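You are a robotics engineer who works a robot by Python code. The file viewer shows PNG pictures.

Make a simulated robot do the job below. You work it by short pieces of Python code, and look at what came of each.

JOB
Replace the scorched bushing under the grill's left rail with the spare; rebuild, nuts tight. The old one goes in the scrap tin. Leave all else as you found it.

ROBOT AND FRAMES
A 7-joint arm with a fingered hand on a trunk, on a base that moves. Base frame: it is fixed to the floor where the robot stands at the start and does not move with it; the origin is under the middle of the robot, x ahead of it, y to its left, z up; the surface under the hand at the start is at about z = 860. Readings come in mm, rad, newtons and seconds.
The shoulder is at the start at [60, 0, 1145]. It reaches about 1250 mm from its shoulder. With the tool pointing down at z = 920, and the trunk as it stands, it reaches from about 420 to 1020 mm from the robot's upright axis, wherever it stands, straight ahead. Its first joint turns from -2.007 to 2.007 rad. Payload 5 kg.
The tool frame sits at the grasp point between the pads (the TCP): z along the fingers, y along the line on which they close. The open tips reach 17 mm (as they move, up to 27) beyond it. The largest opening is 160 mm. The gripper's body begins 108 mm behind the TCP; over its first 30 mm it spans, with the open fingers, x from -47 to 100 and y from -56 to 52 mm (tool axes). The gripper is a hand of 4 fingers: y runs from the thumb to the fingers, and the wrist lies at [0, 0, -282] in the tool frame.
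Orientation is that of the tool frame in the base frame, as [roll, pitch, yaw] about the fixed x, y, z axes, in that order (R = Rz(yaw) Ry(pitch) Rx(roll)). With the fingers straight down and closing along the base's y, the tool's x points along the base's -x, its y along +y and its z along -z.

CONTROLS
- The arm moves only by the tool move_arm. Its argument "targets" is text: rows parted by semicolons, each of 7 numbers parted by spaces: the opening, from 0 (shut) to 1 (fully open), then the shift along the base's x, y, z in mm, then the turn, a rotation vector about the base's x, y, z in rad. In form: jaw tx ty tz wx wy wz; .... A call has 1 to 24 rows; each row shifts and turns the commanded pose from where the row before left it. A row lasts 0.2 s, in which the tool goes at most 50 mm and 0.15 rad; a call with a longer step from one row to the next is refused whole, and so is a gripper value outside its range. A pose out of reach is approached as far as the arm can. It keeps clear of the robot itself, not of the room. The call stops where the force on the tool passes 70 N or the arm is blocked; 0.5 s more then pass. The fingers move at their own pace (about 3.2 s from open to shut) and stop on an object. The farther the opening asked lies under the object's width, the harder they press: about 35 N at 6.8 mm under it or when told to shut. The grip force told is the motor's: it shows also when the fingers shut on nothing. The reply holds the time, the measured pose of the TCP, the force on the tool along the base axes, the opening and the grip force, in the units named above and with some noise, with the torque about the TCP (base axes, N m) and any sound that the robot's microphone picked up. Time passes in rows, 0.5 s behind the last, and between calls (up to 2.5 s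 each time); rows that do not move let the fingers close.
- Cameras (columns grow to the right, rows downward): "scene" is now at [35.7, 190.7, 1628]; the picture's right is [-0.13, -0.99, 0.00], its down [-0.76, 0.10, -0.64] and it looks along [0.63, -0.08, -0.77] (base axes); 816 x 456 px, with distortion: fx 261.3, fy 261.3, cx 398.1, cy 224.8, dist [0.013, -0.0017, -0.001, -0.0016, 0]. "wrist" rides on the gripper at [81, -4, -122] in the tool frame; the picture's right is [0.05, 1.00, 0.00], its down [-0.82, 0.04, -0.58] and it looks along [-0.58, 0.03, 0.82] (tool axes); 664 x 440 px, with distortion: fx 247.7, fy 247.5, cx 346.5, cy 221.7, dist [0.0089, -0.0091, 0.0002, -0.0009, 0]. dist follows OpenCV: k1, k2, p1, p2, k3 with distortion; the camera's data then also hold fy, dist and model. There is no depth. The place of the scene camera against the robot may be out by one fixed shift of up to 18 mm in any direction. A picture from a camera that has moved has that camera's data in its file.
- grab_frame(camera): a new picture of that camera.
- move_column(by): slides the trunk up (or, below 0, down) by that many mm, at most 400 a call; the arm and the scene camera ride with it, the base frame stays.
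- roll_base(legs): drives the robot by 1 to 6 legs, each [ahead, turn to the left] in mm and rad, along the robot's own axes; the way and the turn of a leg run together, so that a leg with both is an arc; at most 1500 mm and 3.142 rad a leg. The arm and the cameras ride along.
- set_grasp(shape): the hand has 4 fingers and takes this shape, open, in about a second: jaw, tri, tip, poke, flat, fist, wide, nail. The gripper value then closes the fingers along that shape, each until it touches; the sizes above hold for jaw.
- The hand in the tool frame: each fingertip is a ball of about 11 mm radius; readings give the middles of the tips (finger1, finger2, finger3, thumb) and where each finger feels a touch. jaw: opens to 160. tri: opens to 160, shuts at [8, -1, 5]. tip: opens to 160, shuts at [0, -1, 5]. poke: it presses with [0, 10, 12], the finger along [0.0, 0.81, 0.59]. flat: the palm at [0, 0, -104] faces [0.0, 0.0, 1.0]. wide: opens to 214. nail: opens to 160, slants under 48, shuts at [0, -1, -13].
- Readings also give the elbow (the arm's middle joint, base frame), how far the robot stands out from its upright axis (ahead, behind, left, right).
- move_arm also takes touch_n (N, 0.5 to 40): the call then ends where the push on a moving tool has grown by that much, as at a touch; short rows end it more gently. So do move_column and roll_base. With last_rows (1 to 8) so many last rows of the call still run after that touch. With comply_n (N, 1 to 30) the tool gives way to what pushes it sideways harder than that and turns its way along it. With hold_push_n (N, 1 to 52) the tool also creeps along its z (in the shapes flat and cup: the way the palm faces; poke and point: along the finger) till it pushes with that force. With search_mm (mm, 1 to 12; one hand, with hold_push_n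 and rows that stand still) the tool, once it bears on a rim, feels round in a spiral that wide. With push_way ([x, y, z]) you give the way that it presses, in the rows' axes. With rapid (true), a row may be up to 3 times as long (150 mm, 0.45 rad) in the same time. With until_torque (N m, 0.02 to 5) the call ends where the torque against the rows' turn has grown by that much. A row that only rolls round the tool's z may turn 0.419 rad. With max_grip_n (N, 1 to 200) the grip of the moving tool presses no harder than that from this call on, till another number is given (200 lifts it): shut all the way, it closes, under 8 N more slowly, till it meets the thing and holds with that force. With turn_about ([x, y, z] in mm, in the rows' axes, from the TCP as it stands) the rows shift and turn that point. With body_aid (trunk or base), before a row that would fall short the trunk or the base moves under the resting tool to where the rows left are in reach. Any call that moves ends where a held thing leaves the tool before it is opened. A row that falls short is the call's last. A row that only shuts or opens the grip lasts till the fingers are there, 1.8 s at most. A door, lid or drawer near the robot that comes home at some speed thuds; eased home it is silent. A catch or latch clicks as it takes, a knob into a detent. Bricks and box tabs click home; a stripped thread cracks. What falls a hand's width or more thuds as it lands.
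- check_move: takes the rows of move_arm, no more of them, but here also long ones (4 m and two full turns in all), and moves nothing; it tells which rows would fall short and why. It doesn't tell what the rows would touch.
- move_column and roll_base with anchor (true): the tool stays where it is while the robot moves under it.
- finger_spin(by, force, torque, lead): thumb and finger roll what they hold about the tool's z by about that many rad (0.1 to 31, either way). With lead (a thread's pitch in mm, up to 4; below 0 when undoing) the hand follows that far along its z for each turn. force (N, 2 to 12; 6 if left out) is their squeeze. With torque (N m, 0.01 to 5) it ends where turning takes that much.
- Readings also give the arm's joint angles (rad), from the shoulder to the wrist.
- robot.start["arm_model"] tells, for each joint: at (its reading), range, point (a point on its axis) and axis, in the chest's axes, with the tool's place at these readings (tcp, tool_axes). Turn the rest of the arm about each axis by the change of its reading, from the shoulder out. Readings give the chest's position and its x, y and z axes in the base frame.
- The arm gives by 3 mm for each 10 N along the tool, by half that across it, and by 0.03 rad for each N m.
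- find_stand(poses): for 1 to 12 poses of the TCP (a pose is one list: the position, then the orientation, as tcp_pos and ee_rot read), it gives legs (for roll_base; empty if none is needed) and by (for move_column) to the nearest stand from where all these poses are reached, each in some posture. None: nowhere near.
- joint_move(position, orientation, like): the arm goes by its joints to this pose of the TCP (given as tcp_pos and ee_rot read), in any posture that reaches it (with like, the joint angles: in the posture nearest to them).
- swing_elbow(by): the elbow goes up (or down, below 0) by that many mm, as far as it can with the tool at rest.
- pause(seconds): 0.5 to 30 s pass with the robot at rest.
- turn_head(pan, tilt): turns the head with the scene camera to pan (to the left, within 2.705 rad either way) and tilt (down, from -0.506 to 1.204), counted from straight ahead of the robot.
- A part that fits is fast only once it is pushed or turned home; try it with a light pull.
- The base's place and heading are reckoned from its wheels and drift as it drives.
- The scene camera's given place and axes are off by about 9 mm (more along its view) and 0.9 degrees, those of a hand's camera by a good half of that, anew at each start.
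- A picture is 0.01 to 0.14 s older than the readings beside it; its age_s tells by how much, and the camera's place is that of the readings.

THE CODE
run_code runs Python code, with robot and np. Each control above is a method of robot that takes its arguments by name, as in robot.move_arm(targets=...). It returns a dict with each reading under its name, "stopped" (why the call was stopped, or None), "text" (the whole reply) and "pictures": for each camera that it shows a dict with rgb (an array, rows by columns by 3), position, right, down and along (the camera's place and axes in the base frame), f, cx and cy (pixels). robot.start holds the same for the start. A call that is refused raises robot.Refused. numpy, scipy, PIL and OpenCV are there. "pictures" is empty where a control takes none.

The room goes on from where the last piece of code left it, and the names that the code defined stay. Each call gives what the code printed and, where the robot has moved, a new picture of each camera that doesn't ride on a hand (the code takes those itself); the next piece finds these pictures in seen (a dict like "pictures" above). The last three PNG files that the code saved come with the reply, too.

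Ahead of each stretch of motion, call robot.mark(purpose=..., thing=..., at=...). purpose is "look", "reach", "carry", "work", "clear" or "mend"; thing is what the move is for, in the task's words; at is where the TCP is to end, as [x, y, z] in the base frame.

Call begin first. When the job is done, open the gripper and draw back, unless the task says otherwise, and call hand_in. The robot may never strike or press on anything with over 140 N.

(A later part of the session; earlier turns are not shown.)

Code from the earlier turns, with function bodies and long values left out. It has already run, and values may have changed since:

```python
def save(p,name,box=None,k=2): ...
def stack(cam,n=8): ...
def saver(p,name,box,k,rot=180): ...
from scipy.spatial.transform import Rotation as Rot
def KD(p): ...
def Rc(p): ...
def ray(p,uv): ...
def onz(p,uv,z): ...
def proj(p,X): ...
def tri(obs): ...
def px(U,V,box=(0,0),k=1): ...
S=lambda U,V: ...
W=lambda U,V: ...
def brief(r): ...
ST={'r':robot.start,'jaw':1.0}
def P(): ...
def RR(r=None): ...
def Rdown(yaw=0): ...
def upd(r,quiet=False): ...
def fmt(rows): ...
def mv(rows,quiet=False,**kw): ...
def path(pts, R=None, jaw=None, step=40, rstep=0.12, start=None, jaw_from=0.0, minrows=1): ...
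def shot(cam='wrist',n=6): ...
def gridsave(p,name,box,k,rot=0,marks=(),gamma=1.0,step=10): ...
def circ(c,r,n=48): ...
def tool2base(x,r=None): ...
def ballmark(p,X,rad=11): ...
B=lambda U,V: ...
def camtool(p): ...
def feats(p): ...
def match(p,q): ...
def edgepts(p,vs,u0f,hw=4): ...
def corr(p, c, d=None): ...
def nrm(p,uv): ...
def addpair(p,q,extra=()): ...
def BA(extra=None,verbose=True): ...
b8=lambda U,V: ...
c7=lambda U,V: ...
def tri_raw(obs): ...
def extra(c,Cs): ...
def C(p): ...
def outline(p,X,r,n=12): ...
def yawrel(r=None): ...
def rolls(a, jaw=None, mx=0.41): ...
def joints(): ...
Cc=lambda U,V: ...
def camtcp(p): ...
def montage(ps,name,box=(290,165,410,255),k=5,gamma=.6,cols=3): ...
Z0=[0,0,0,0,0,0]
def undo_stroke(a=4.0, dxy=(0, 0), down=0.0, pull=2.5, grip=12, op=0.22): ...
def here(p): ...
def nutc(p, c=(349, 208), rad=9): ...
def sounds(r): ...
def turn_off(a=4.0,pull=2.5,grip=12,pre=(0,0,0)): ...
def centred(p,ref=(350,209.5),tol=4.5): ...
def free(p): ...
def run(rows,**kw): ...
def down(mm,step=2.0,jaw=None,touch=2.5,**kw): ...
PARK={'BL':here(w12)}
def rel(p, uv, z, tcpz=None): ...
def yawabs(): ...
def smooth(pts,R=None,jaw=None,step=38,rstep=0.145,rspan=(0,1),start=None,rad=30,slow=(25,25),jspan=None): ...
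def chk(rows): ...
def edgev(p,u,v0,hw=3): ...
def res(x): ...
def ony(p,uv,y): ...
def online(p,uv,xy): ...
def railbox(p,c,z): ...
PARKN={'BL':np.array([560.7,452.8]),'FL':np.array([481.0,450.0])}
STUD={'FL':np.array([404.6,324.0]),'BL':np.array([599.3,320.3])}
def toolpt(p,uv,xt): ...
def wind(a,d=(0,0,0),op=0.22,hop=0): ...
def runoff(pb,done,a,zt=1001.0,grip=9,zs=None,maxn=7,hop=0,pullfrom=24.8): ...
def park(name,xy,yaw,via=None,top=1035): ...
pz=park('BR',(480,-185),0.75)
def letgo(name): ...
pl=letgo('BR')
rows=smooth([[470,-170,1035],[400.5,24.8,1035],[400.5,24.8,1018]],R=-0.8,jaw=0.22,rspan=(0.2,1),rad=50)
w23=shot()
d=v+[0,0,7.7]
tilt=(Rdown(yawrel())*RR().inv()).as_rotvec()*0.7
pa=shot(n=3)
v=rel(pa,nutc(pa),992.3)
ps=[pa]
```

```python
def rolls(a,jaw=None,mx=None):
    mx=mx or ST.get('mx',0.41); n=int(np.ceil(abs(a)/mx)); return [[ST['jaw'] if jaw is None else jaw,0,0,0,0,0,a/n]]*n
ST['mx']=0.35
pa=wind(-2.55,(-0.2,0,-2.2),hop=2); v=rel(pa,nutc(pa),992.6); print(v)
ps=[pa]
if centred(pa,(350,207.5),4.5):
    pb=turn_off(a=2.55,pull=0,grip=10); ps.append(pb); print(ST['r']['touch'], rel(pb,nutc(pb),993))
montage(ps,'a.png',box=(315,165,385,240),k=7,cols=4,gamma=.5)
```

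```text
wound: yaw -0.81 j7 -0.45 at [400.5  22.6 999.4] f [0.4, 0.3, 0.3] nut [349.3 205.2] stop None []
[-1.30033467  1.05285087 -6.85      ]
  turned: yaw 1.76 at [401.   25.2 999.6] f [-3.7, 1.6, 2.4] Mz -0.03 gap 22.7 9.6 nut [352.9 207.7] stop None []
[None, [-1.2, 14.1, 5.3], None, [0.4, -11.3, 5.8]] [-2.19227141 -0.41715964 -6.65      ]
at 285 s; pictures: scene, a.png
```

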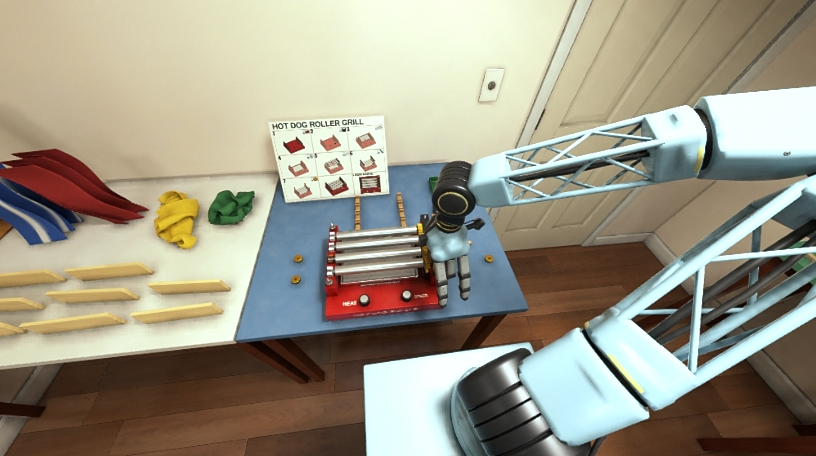

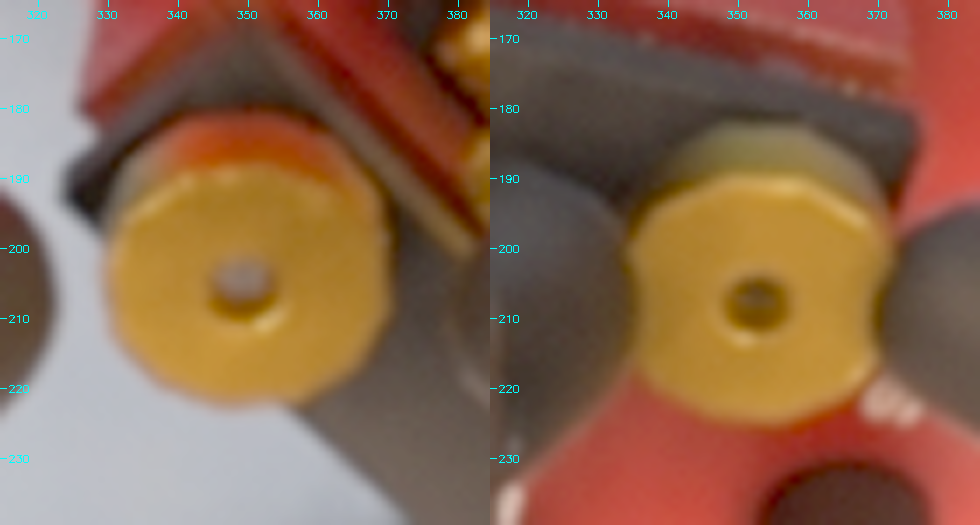

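```python
pa=wind(-2.55,(-1.3,0.3,0.3),hop=2)
pb=turn_off(a=2.55,pull=0,grip=10)
ps,ok=runoff(pb,7.65,2.55,zt=1000.0,zs=here(pa)[2],hop=2,maxn=10,grip=10); print(ok)
montage(ps[-8:],'a.png',box=(315,165,385,240),k=4,cols=4,gamma=.5)
```

```text
wound: yaw -0.81 j7 -0.449 at [399.2  24.6 998.9] f [-0.2, -0.5, -0.1] nut [348.8 208.3] stop None []
  turned: yaw 1.76 at [398.4  23.  999.8] f [0.1, -2.4, -0.1] Mz -0.03 gap 22.5 10.1 nut [350.3 208.2] stop None []
  wound: yaw -0.80 j7 -0.45 at [ 398.6   25.2 1000.6] f [0.0, -1.2, -0.5] nut [349.2 209.2] stop None []
  turned: yaw 1.75 at [ 399.2   24.7 1000.6] f [-1.1, -0.6, 0.7] Mz -0.05 gap 23.1 6.9 nut [350.4 207.1] stop None []
   total 10.2
  wound: yaw -0.81 j7 -0.431 at [397.8  24.8 999.8] f [0.1, 0.4, 0.2] nut [351.4 209.4] stop None []
  turned: yaw 1.75 at [ 399.2   23.9 1000.6] f [1.9, -3.9, 0.2] Mz -0.04 gap 21.2 10.5 nut [350.6 208.9] stop None []
   total 12.8
  wound: yaw -0.81 j7 -0.419 at [ 399.6   23.6 1000.6] f [0.4, 0.4, 0.1] nut [352.1 206.8] stop None []
  turned: yaw 1.75 at [ 399.8   23.5 1000.2] f [0.4, 1.5, 0.5] Mz -0.03 gap 21.2 9.7 nut [351.1 208.9] stop None []
   total 15.3
  wound: yaw -0.81 j7 -0.412 at [ 399.2   23.3 1000.2] f [1.4, 0.3, 0.2] nut [350.5 207.4] stop None []
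  turned: yaw 1.75 at [399.1  23.6 999.3] f [0.5, 0.4, 0.3] Mz -0.02 gap 21.1 10.5 nut [350.5 209. ] stop None []
   total 17.9
  wound: yaw -0.81 j7 -0.403 at [ 399.8   24.  1000. ] f [-0.3, 0.2, -1.2] nut [350.  208.5] stop None []
  turned: yaw 1.76 at [400.2  24.4 999.4] f [-0.3, -1.4, -0.3] Mz 0.0 gap 20.8 9.9 nut [352. 210.] stop None []
   total 20.4
  wound: yaw -0.81 j7 -0.398 at [ 399.    26.2 1000. ] f [-0.1, -0.2, -0.9] nut [348.4 211.2] stop None []
  turned: yaw 1.75 at [ 400.4   22.5 1001. ] f [1.9, -3.8, -0.6] Mz -0.01 gap 21.9 10.0 nut [350.7 210.6] stop None []
   total 23.0
  wound: yaw -0.80 j7 -0.384 at [399.   24.2 999.3] f [-0.5, 0.7, 0.5] nut [350. 210.] stop None []
  turned: yaw 1.75 at [ 399.1   24.6 1000.8] f [2.55, 1.45, -5.11] Mz 0.0 gap 22.4 11.8 nut [351.3 209.7] stop None []
   total 25.5
  wound: yaw -0.81 j7 -0.367 at [ 400.2   22.3 1000.8] f [0.4, -0.2, -0.6] nut [348.9 208. ] stop None []
  turned: yaw 1.75 at [ 400.2   24.4 1002. ] f [-0.42, -0.11, -0.52] Mz 0.01 gap 20.7 12.1 nut [351.9 209.1] stop None []
   total 28.1
True
at 347 s; pictures: scene, a.png
```

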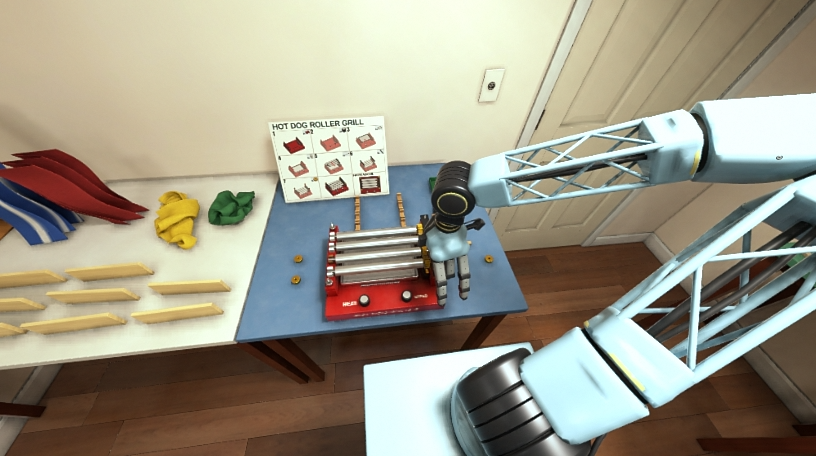

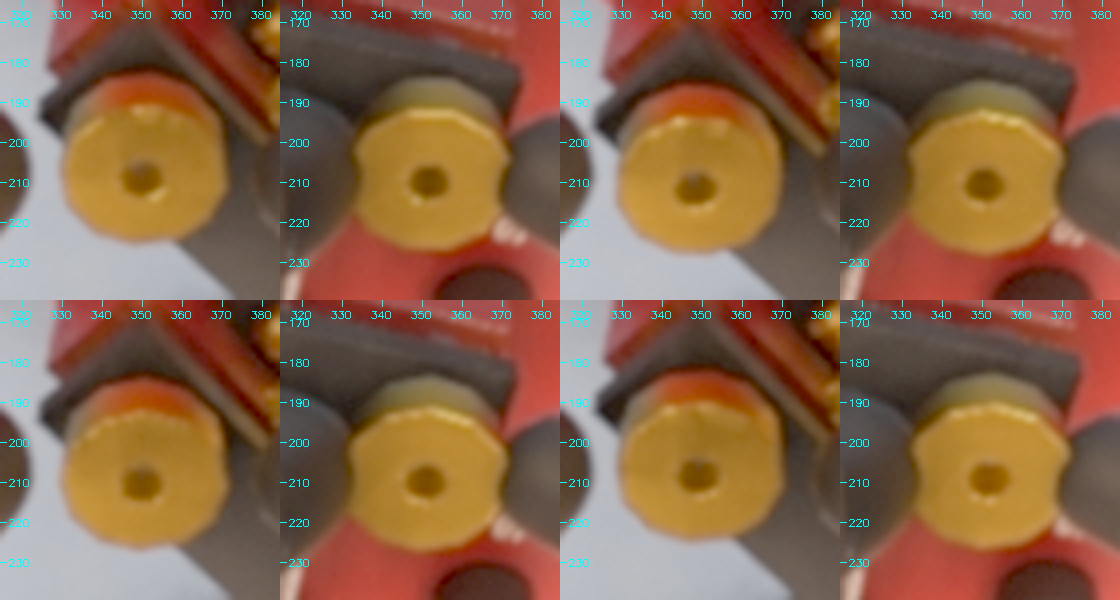

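```python
ST['mx']=0.41
STUD['FR']=np.array([399.5,24.1])
robot.mark(purpose='carry',thing='front nut of the right rail',at=[432,-130,878])
pz=park('FR',(432,-130),0.9); joints(); save(pz,'w.png')
```

```text
None [0.7, -0.9, -1.1] 20.7
11 rows: every row is in reach
[ 430.35 -129.55  884.1 ] [351.42263851 209.39313029]
stopped=stopped in row 5: the force on the tool changed by as much as was asked; the commanded pose now lies on the row's line, as far along as the tool got | time=352.6 | tcp_pos=[429.7, -130.2, 878.6] | ee_rot=[-3.138, 0.0, -2.239] | contact_force=[0.3, -0.4, -0.1] | moment=[-0.03, -0.06, 0.01] | finger_gap=20.9 | finger_force=11.9
    fingertips: [[30.3, 95.7, 4.8], [-0.4, 21.2, 6.1], [-29.6, 95.2, 4.2], [0.0, -21.9, 4.4]] ; touch: [-, [1.1, 12.5, 6.1], -, [-1.4, -12.9, 5.4]] ; joints allow a turn about the tool's z of: [6.283, -1.396]
[ 429.65 -130.05  878.8 ] [351.73658858 209.47951291]
   joints [1.389, 0.887, 1.251, 2.487, -1.319, 0.866, -1.58] elbow [174.1, -379.7, 1450.4] yaw 0.903
at 353 s; pictures: scene, w.png
```

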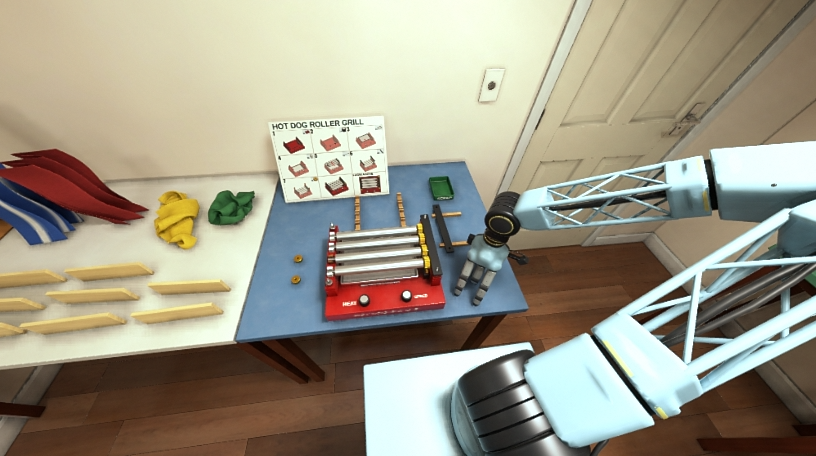

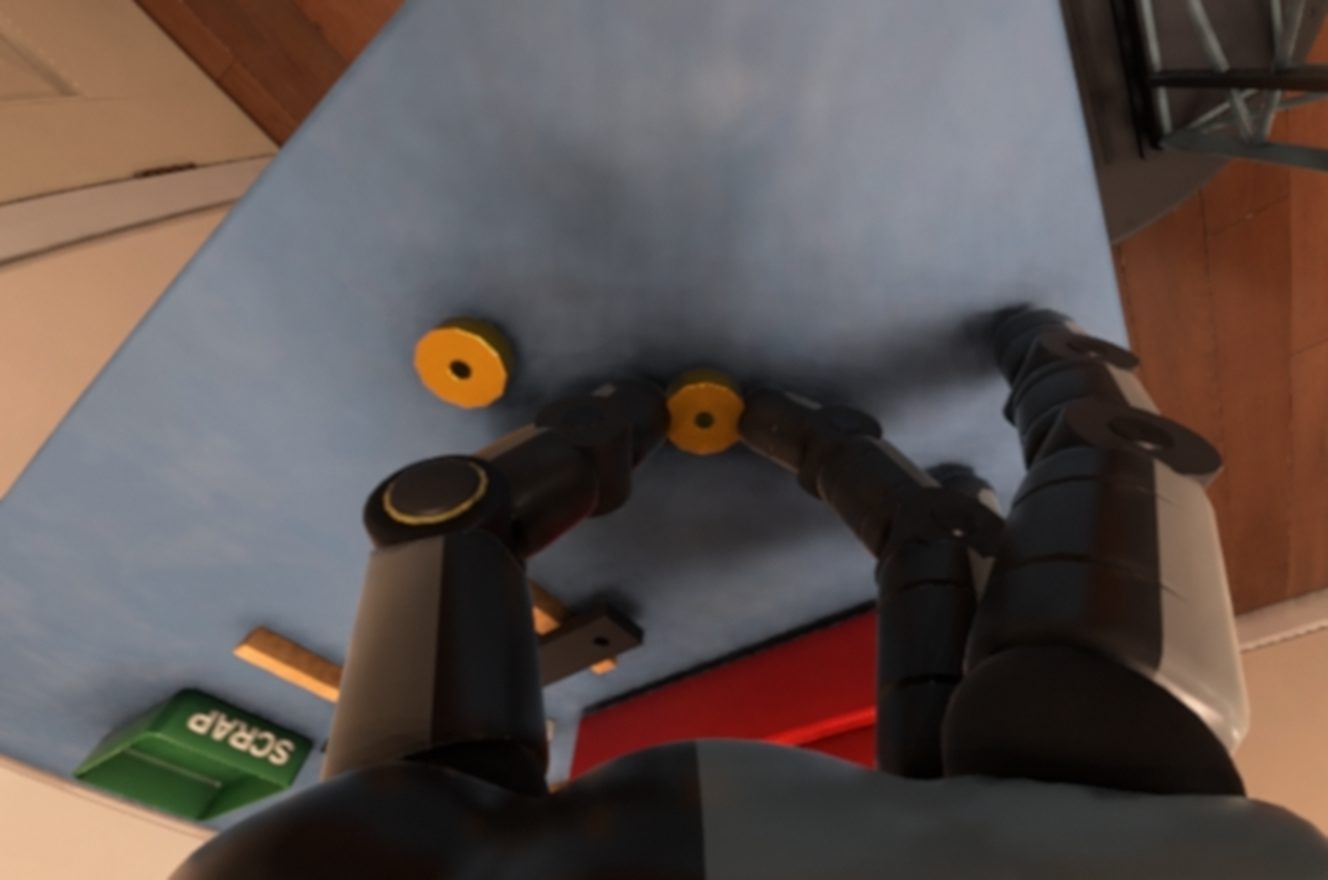

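```python
robot.mark(purpose='clear',thing='front nut of the right rail',at=[430,-130,900])
pl=letgo('FR')
def Rtilt(yaw,tx): return Rot.from_euler('z',yaw)*Rot.from_euler('x',tx)*Rdown(0)
robot.mark(purpose='reach',thing='right rail',at=[497.6,21.5,1005])
rows=smooth([[435,-120,1030],[497.6,21.5,1030],[497.6,21.5,1006]],R=Rtilt(-0.016,0.29),jaw=0.2,rspan=(0.2,.92),rad=50)
if chk(rows): run(rows)
joints(); w24=shot(); h=here(w24); print(h); save(w24,'w.png')
ft=np.array(ST['r']['fingertips']); F=tool2base(ft[1]); T=tool2base(ft[3]); print(F,T)
dz=983.5-F[2]
gridsave(w24,'a.png',(280,100,440,270),7,gamma=.7,marks=[ballmark(C(w24),F+[0,0,dz],10.5),ballmark(C(w24),T+[0,0,dz],12.2),proj(C(w24),[[F[0],y,965] for y in(37,52)]),proj(C(w24),[[x,22.6+12-0.0153*(x-497),977] for x in(440,560)]),proj(C(w24),[[x,22.6-12-0.0153*(x-497),977] for x in(440,560)])])
```

```text
[ 429.9 -130.   899.9] [352.02972257 191.52127598] [ 428.82128572 -128.36833891]
11 rows: every row is in reach
stopped=None | time=357.3 | tcp_pos=[498.5, 21.3, 1007.3] | ee_rot=[2.851, -0.002, 3.123] | contact_force=[-0.6, -0.8, -0.5] | moment=[0.01, 0.01, 0.0] | finger_gap=31.8 | finger_force=0.1
    fingertips: [[30.0, 125.5, -15.6], [0.2, 27.1, 5.9], [-29.8, 124.2, -14.2], [-0.4, -29.0, 4.2]] ; joints allow a turn about the tool's z of: [5.061, -2.618]
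   joints [1.29, 0.67, 1.428, 2.327, -0.562, 0.75, -1.035] elbow [190.1, -290.8, 1534.2] yaw -0.019
[ 498.4   21.  1008. ]
[ 498.81839518   48.95314035 1009.41245199] [498.38108981  -5.28315238 994.96623051]
at 357 s; pictures: scene, w.png, a.png
```

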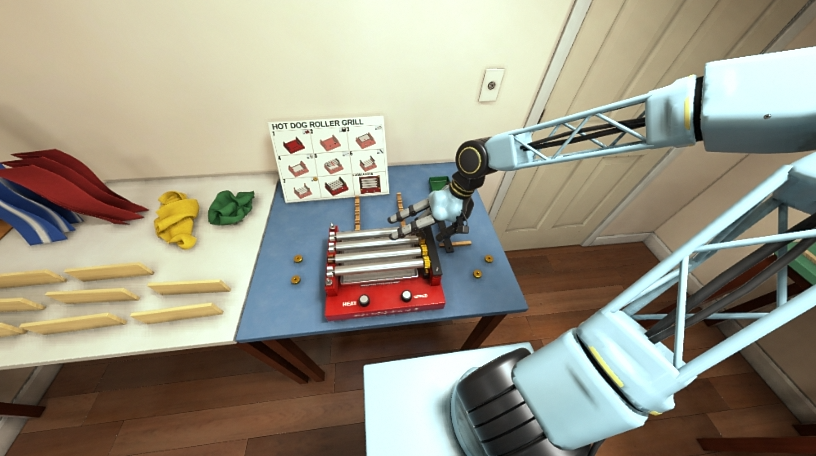

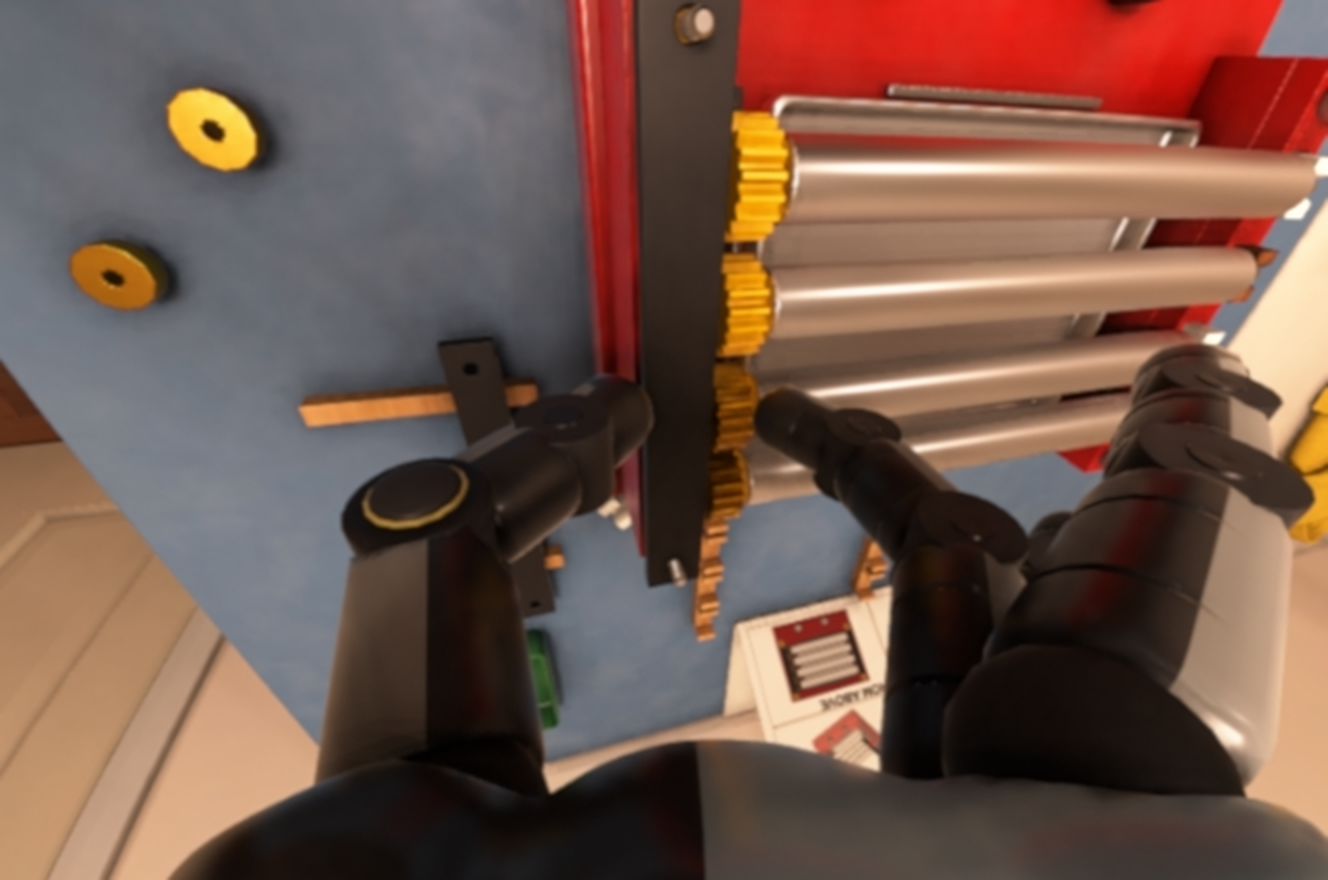

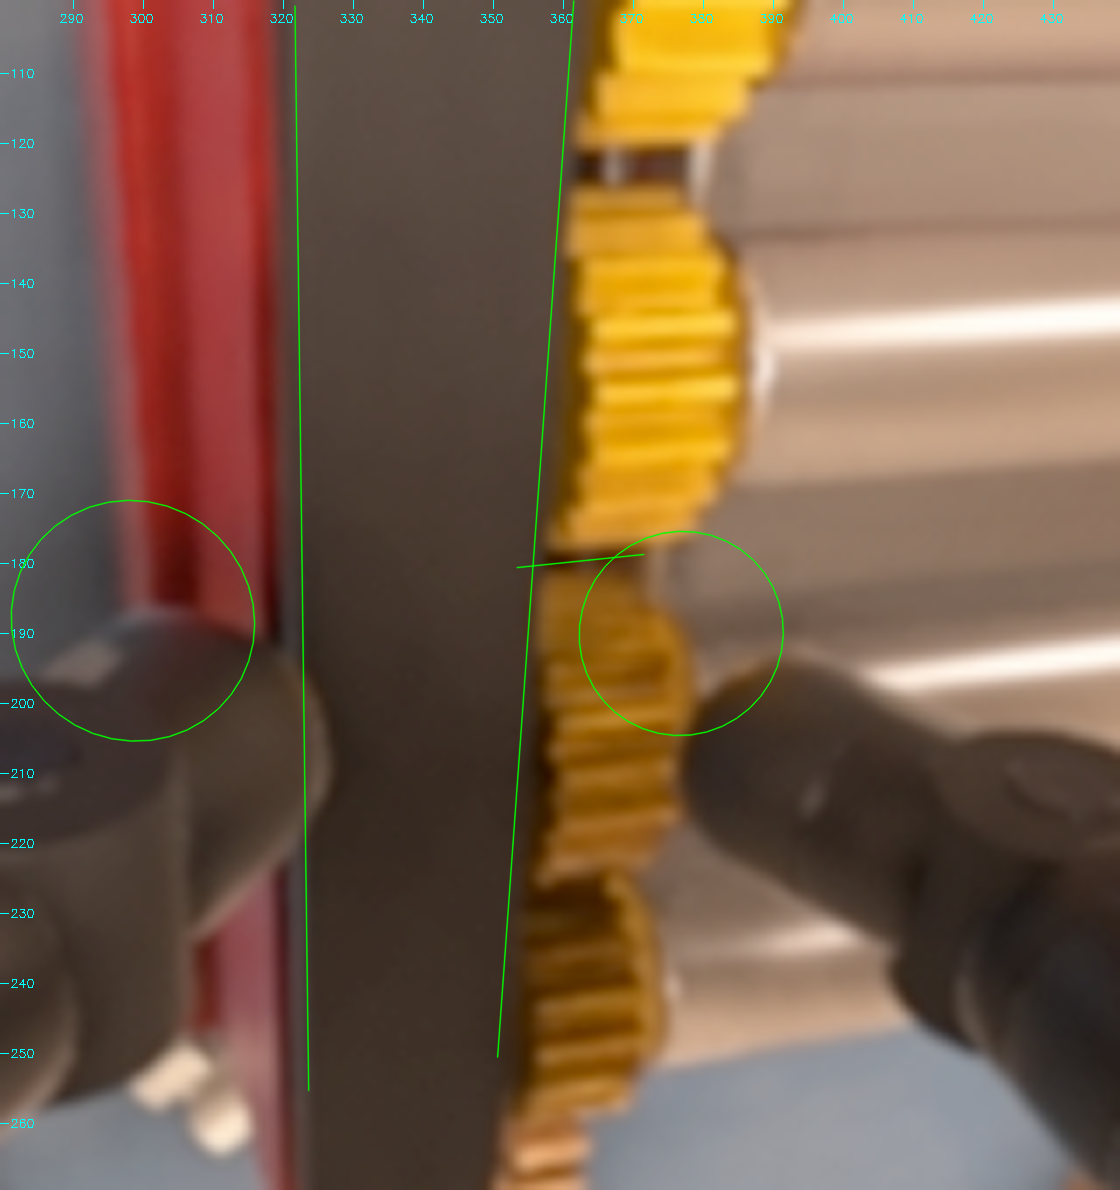

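```python
robot.mark(purpose='reach',thing='right rail',at=[498,20.5,982])
r=mv([[0.2,0,-0.5,-9,0,0,0],[0.2,0,0,-7,0,0,0]]+[[0.2,0,0,-2,0,0,0]]*8,touch_n=3)
w25=shot(n=4); print(here(w25)); ft=np.array(ST['r']['fingertips']); print(tool2base(ft[1]),tool2base(ft[3]))
gridsave(w25,'a.png',(280,150,420,260),8,gamma=.6)
```

```text
stopped=stopped in row 8: the force on the tool changed by as much as was asked; the commanded pose now lies on the row's line, as far along as the tool got | time=359.6 | tcp_pos=[498.2, 21.1, 985.3] | ee_rot=[2.848, -0.001, 3.125] | contact_force=[-1.7, -0.5, -0.1] | moment=[0.02, 0.01, 0.01] | finger_gap=31.8 | finger_force=0.0
    fingertips: [[30.0, 125.5, -15.6], [0.2, 27.1, 5.9], [-29.8, 124.2, -14.2], [-0.4, -29.0, 4.2]] ; touch: [-, [-6.6, 24.5, 19.1], -, -] ; joints allow a turn about the tool's z of: [5.061, -2.618]
[497.8   20.8  984.95]
[498.46095198  48.74729579 987.49520833] [498.14712439  -5.44642692 972.88692536]
at 360 s; pictures: scene, a.png
```

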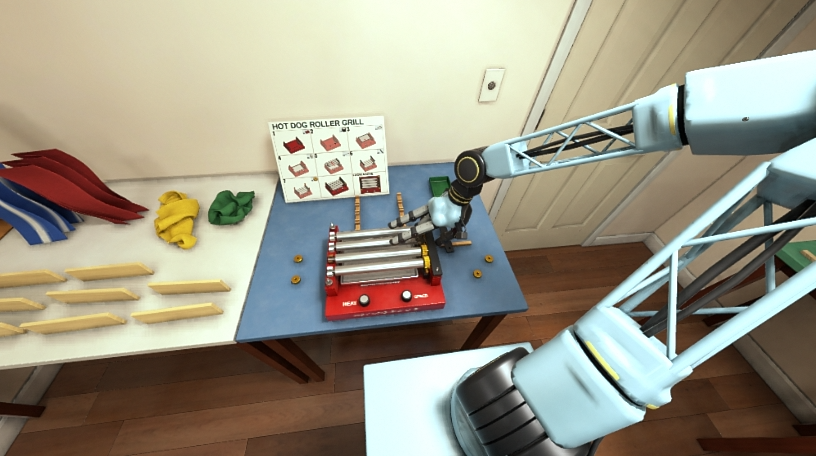

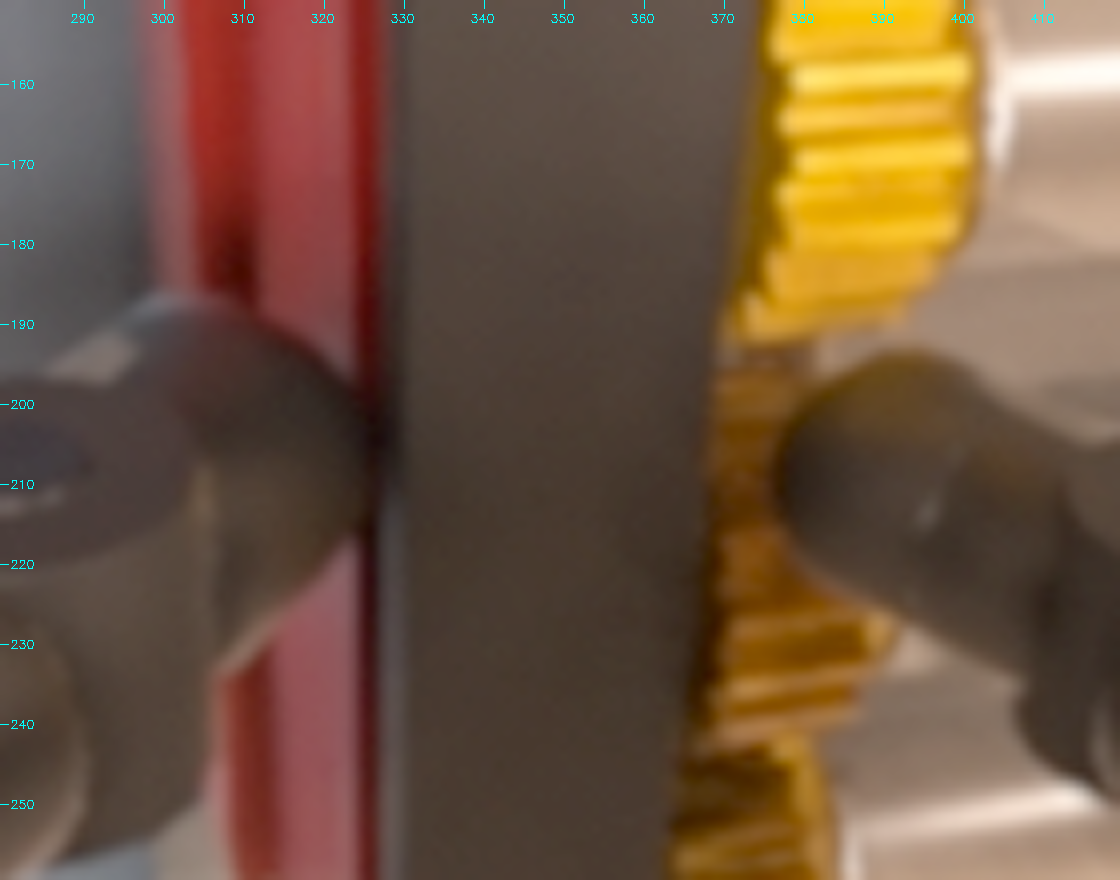

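```python
r=mv([[0.16,-0.4,-2.5,0.3,0.02,0,0],[0.11,0,-2.5,0.9,0.02,0,0],[0,*Z0],[0,*Z0],[0,*Z0]],max_grip_n=15)
gR=shot(n=4); print(here(gR)); ft=np.array(ST['r']['fingertips']); print(tool2base(ft[1]),tool2base(ft[3]),[tool2base(t).round(1) for t in ST['r']['touch'] if t])
gridsave(gR,'a.png',(280,150,420,260),8,gamma=.6); save(gR,'w.png')
```

```text
stopped=None | time=361.3 | tcp_pos=[498.5, 17.4, 988.6] | ee_rot=[2.807, -0.004, 3.126] | contact_force=[0.3, 0.3, 5.5] | moment=[0.07, 0.04, 0.03] | finger_gap=18.3 | finger_force=15.3
    mean force: [-1.04, -0.28, 4.41] ; fingertips: [[30.3, 96.3, 3.7], [-0.1, 16.5, 4.8], [-29.3, 101.5, 1.6], [-0.1, -19.0, 3.0]] ; touch: [-, [0.5, 13.4, 15.8], -, [0.1, -10.3, 6.7]] ; joints allow a turn about the tool's z of: [5.061, -2.443]
[498.55  16.8  988.4 ]
[498.87110291  34.55752333 989.48412425] [4.98299241e+02 4.39882914e-01 9.79526736e+02] [array([498.2,  35.3, 978.1]), array([498.2,   9.9, 978.9])]
at 361 s; pictures: scene, a.png, w.png
```

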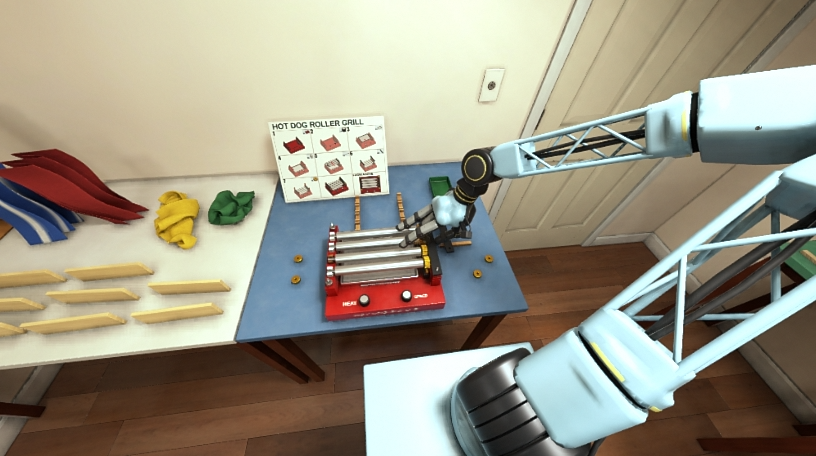

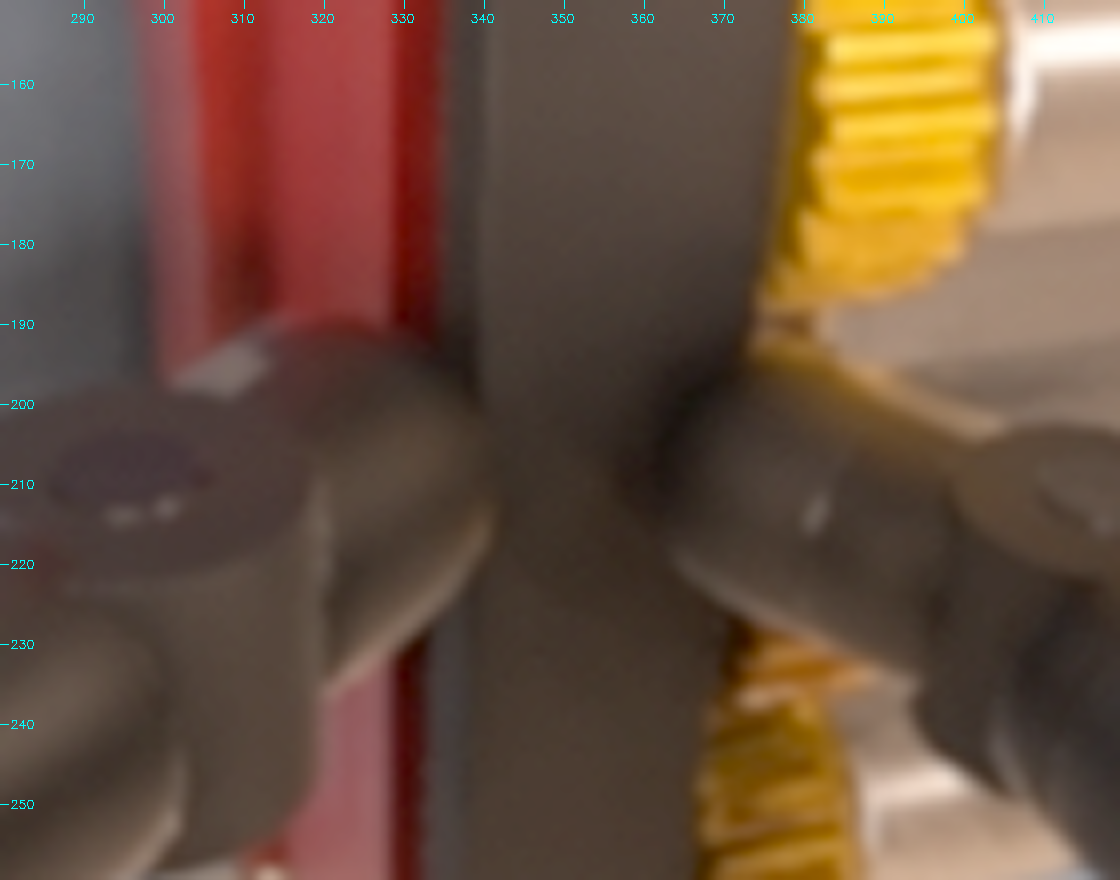

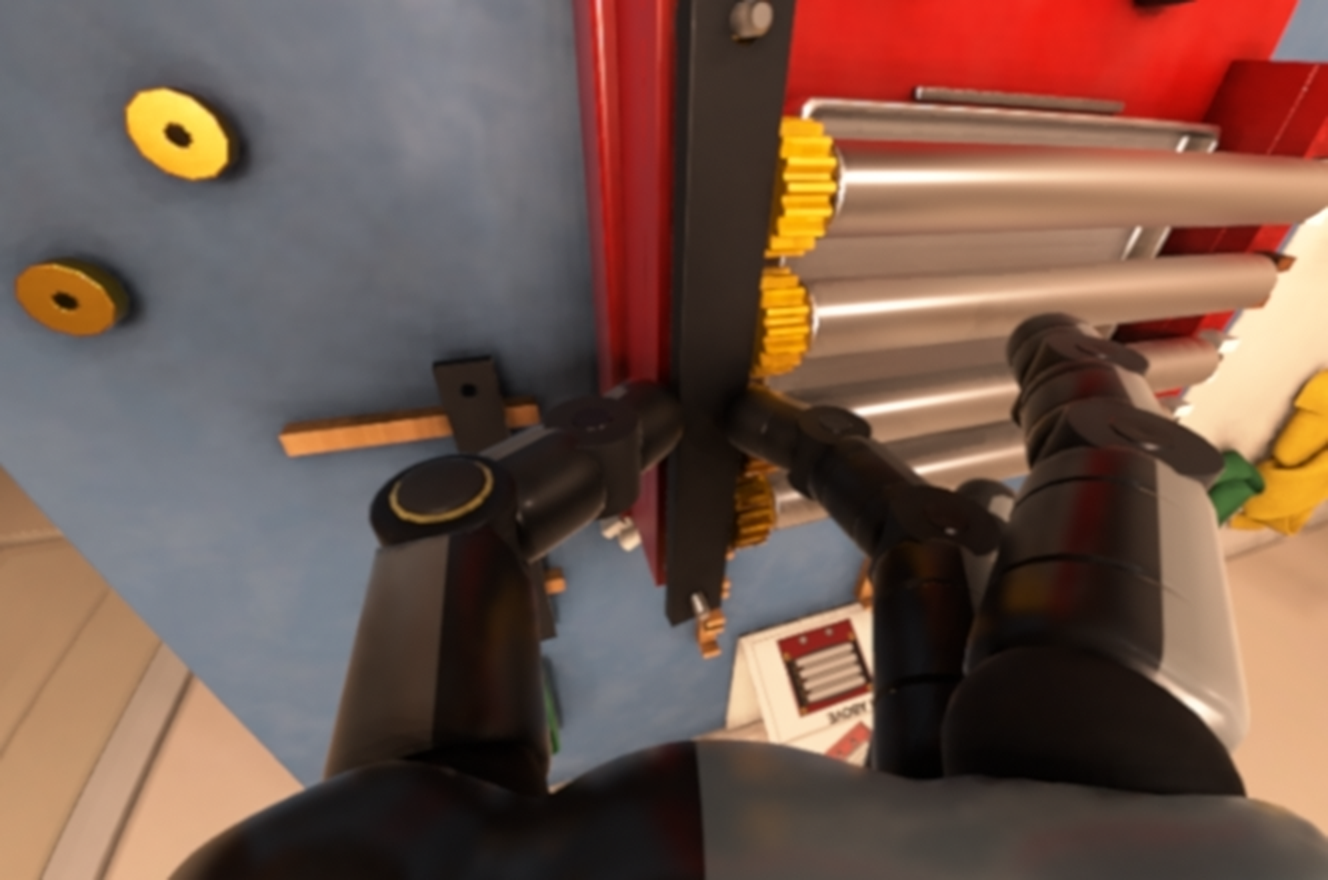

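```python
montage([w24,w25,gR],'a.png',box=(315,270,375,325),k=8,gamma=.6)
montage([w24,w25,gR],'b.png',box=(310,0,410,50),k=5,gamma=.5)
def onx(p,uv,x): o,d=ray(C(p),uv); return (o+d*(x-o[0])/d[0]).round(1)
```

```text
at 361 s; pictures: a.png, b.png
```

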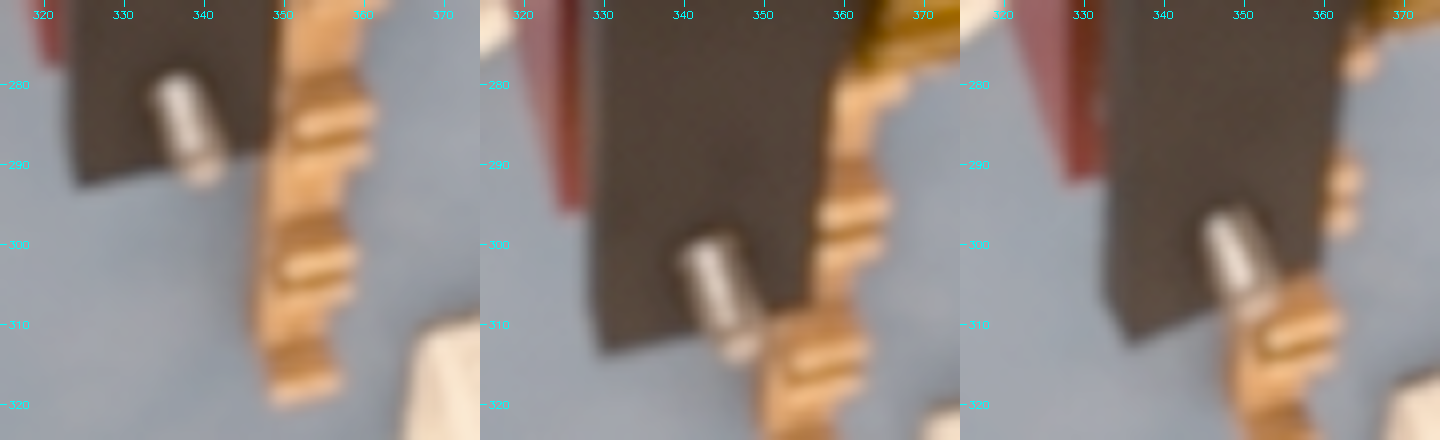

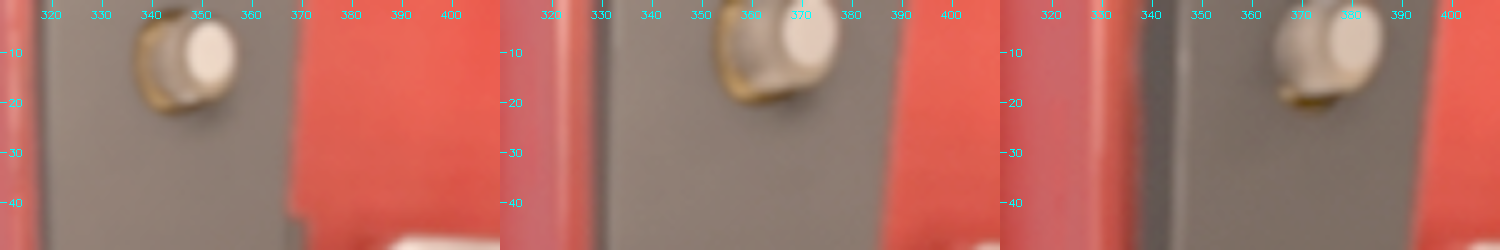

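```python
for p,a,b in [(w24,(324.3,292.8),(348.5,288.6)),(w25,(329.6,313.8),(356,308.3)),(gR,(335.5,313),(359.5,303.8))]:
    A,Bq=onx(p,a,610.5),onx(p,b,610.5); print(A,Bq,np.linalg.norm(A-Bq).round(1),np.arctan2(A[2]-Bq[2],Bq[1]-A[1]).round(3))
```

```text
[610.5   9.3 976. ] [610.5  33.5 977.1] 24.2 -0.045
[610.5   9.1 975.1] [610.5  33.9 975.8] 24.8 -0.028
[610.5  10.7 979.7] [610.5  34.8 977.1] 24.2 0.107
at 361 s; pictures: none, as the robot has not moved
```

```python
robot.mark(purpose='carry',thing='right rail',at=[498,17,1016])
r=mv([[0,0,-0.3,1.5,0.05,0,0],[0,0,-0.3,1.5,0.05,0,0]]+[[0,0,0,2,0,0,0]]*4,turn_about=[0,17.6,-11.6],touch_n=7)
w26=shot(n=4); print(here(w26))
montage([gR,w26],'a.png',box=(300,160,400,330),k=6,gamma=.6)
```

```text
stopped=None | time=362.8 | tcp_pos=[499.3, 13.9, 994.8] | ee_rot=[2.708, -0.006, 3.128] | contact_force=[-0.2, 1.4, -0.5] | moment=[-0.01, 0.03, -0.03] | finger_gap=18.0 | finger_force=14.7
    fingertips: [[29.3, 95.6, 5.2], [-0.1, 16.5, 4.8], [-29.3, 101.5, 1.6], [0.4, -18.0, 3.5]] ; touch: [-, [0.4, 13.7, 16.4], -, [0.9, -9.3, 6.2]] ; joints allow a turn about the tool's z of: [5.236, -2.443]
[498.95  13.6  994.3 ]
at 363 s; pictures: scene, a.png
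```

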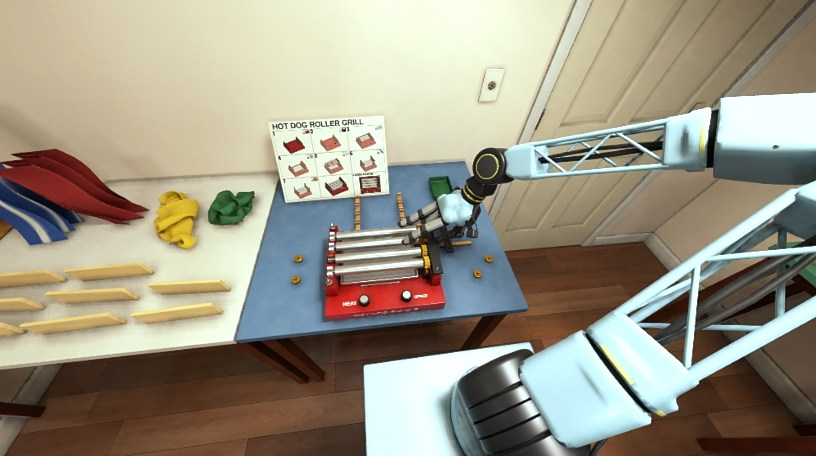

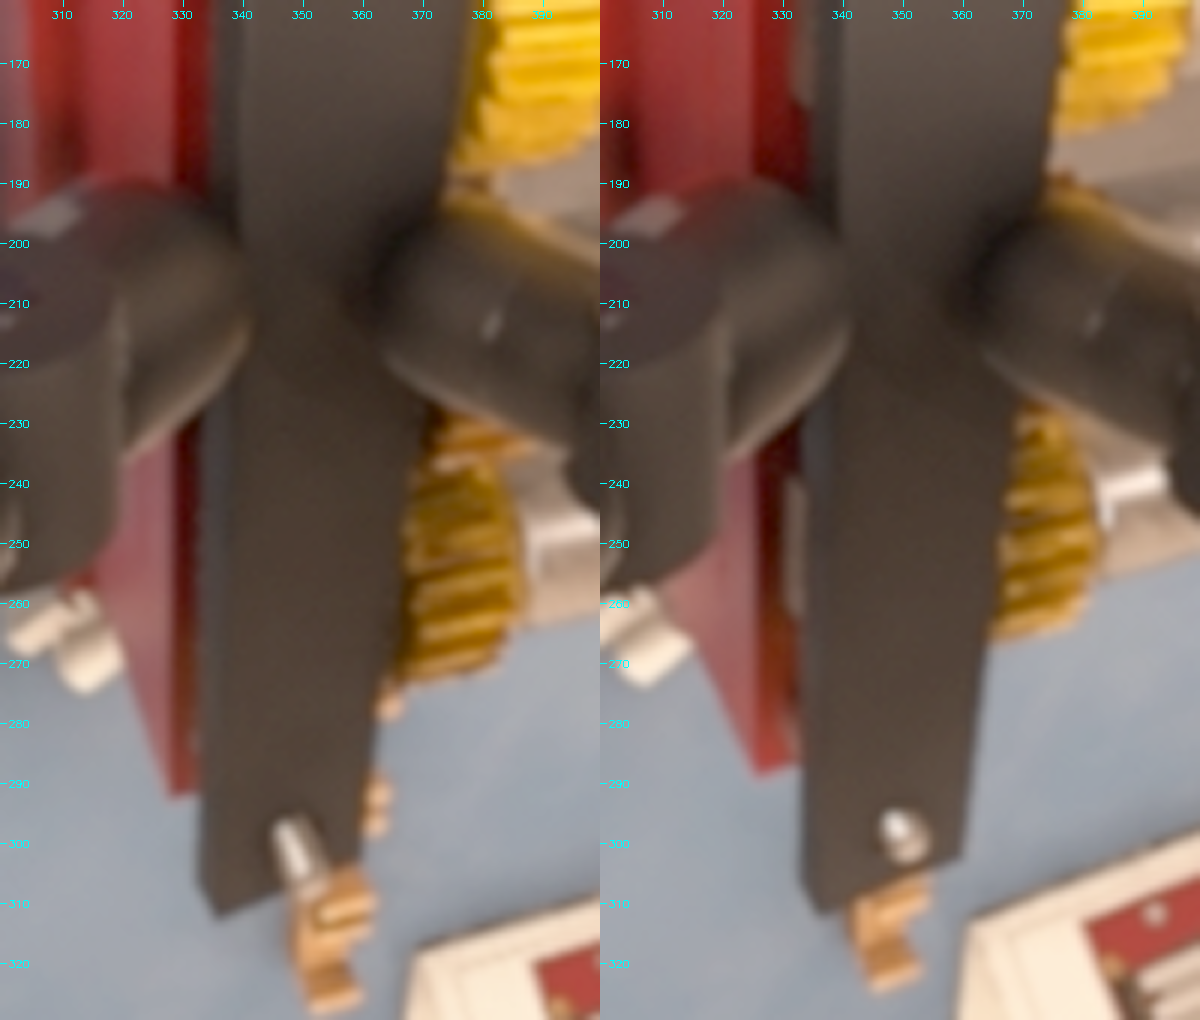

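```python
r=mv([[0,0,0.2,3,0,0,0]]*6,touch_n=6); w27=shot(n=3); montage([w26,w27],'a.png',box=(300,160,400,330),k=5,gamma=.6)
if not r['stopped'] and r['finger_gap']>15:
    robot.mark(purpose='carry',thing='right rail',at=[630,-132,886])
    p=P(); rows=smooth([[p[0],p[1],1030],[630,-132.5,1025],[630,-132.5,897]],R=Rot.from_euler('z',0.016)*RR(),rspan=(0.2,.7),rad=45,step=28)
    if chk(rows):
        r=run(rows); w28=shot(n=3); print(here(w28)); save(w28,'w.png')
```

```text
stopped=None | time=364.4 | tcp_pos=[497.7, 17.8, 1012.0] | ee_rot=[2.708, -0.006, 3.128] | contact_force=[-0.2, 0.3, 0.5] | moment=[-0.03, -0.03, 0.03] | finger_gap=16.5 | finger_force=15.2
    fingertips: [[29.3, 95.6, 5.2], [-0.1, 16.5, 4.8], [-29.3, 101.5, 1.6], [-0.2, -19.3, 3.3]] ; touch: [-, [-0.3, 14.4, 17.1], -, [0.3, -9.6, 7.6]] ; joints allow a turn about the tool's z of: [5.236, -2.443]
14 rows: every row is in reach
stopped=None | time=367.7 | tcp_pos=[630.8, -134.2, 899.3] | ee_rot=[2.71, -0.005, 3.139] | contact_force=[-0.2, 0.3, -0.7] | moment=[-0.03, 0.0, -0.02] | finger_gap=16.5 | finger_force=14.9
    fingertips: [[29.3, 95.6, 5.2], [-0.1, 16.5, 4.8], [-29.3, 101.5, 1.6], [-0.2, -19.3, 3.3]] ; touch: [-, [0.2, 14.8, 17.7], -, [0.1, -10.3, 8.2]] ; joints allow a turn about the tool's z of: [5.76, -1.92]
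[ 630.85 -134.35  899.25]
at 368 s; pictures: scene, a.png, w.png
```

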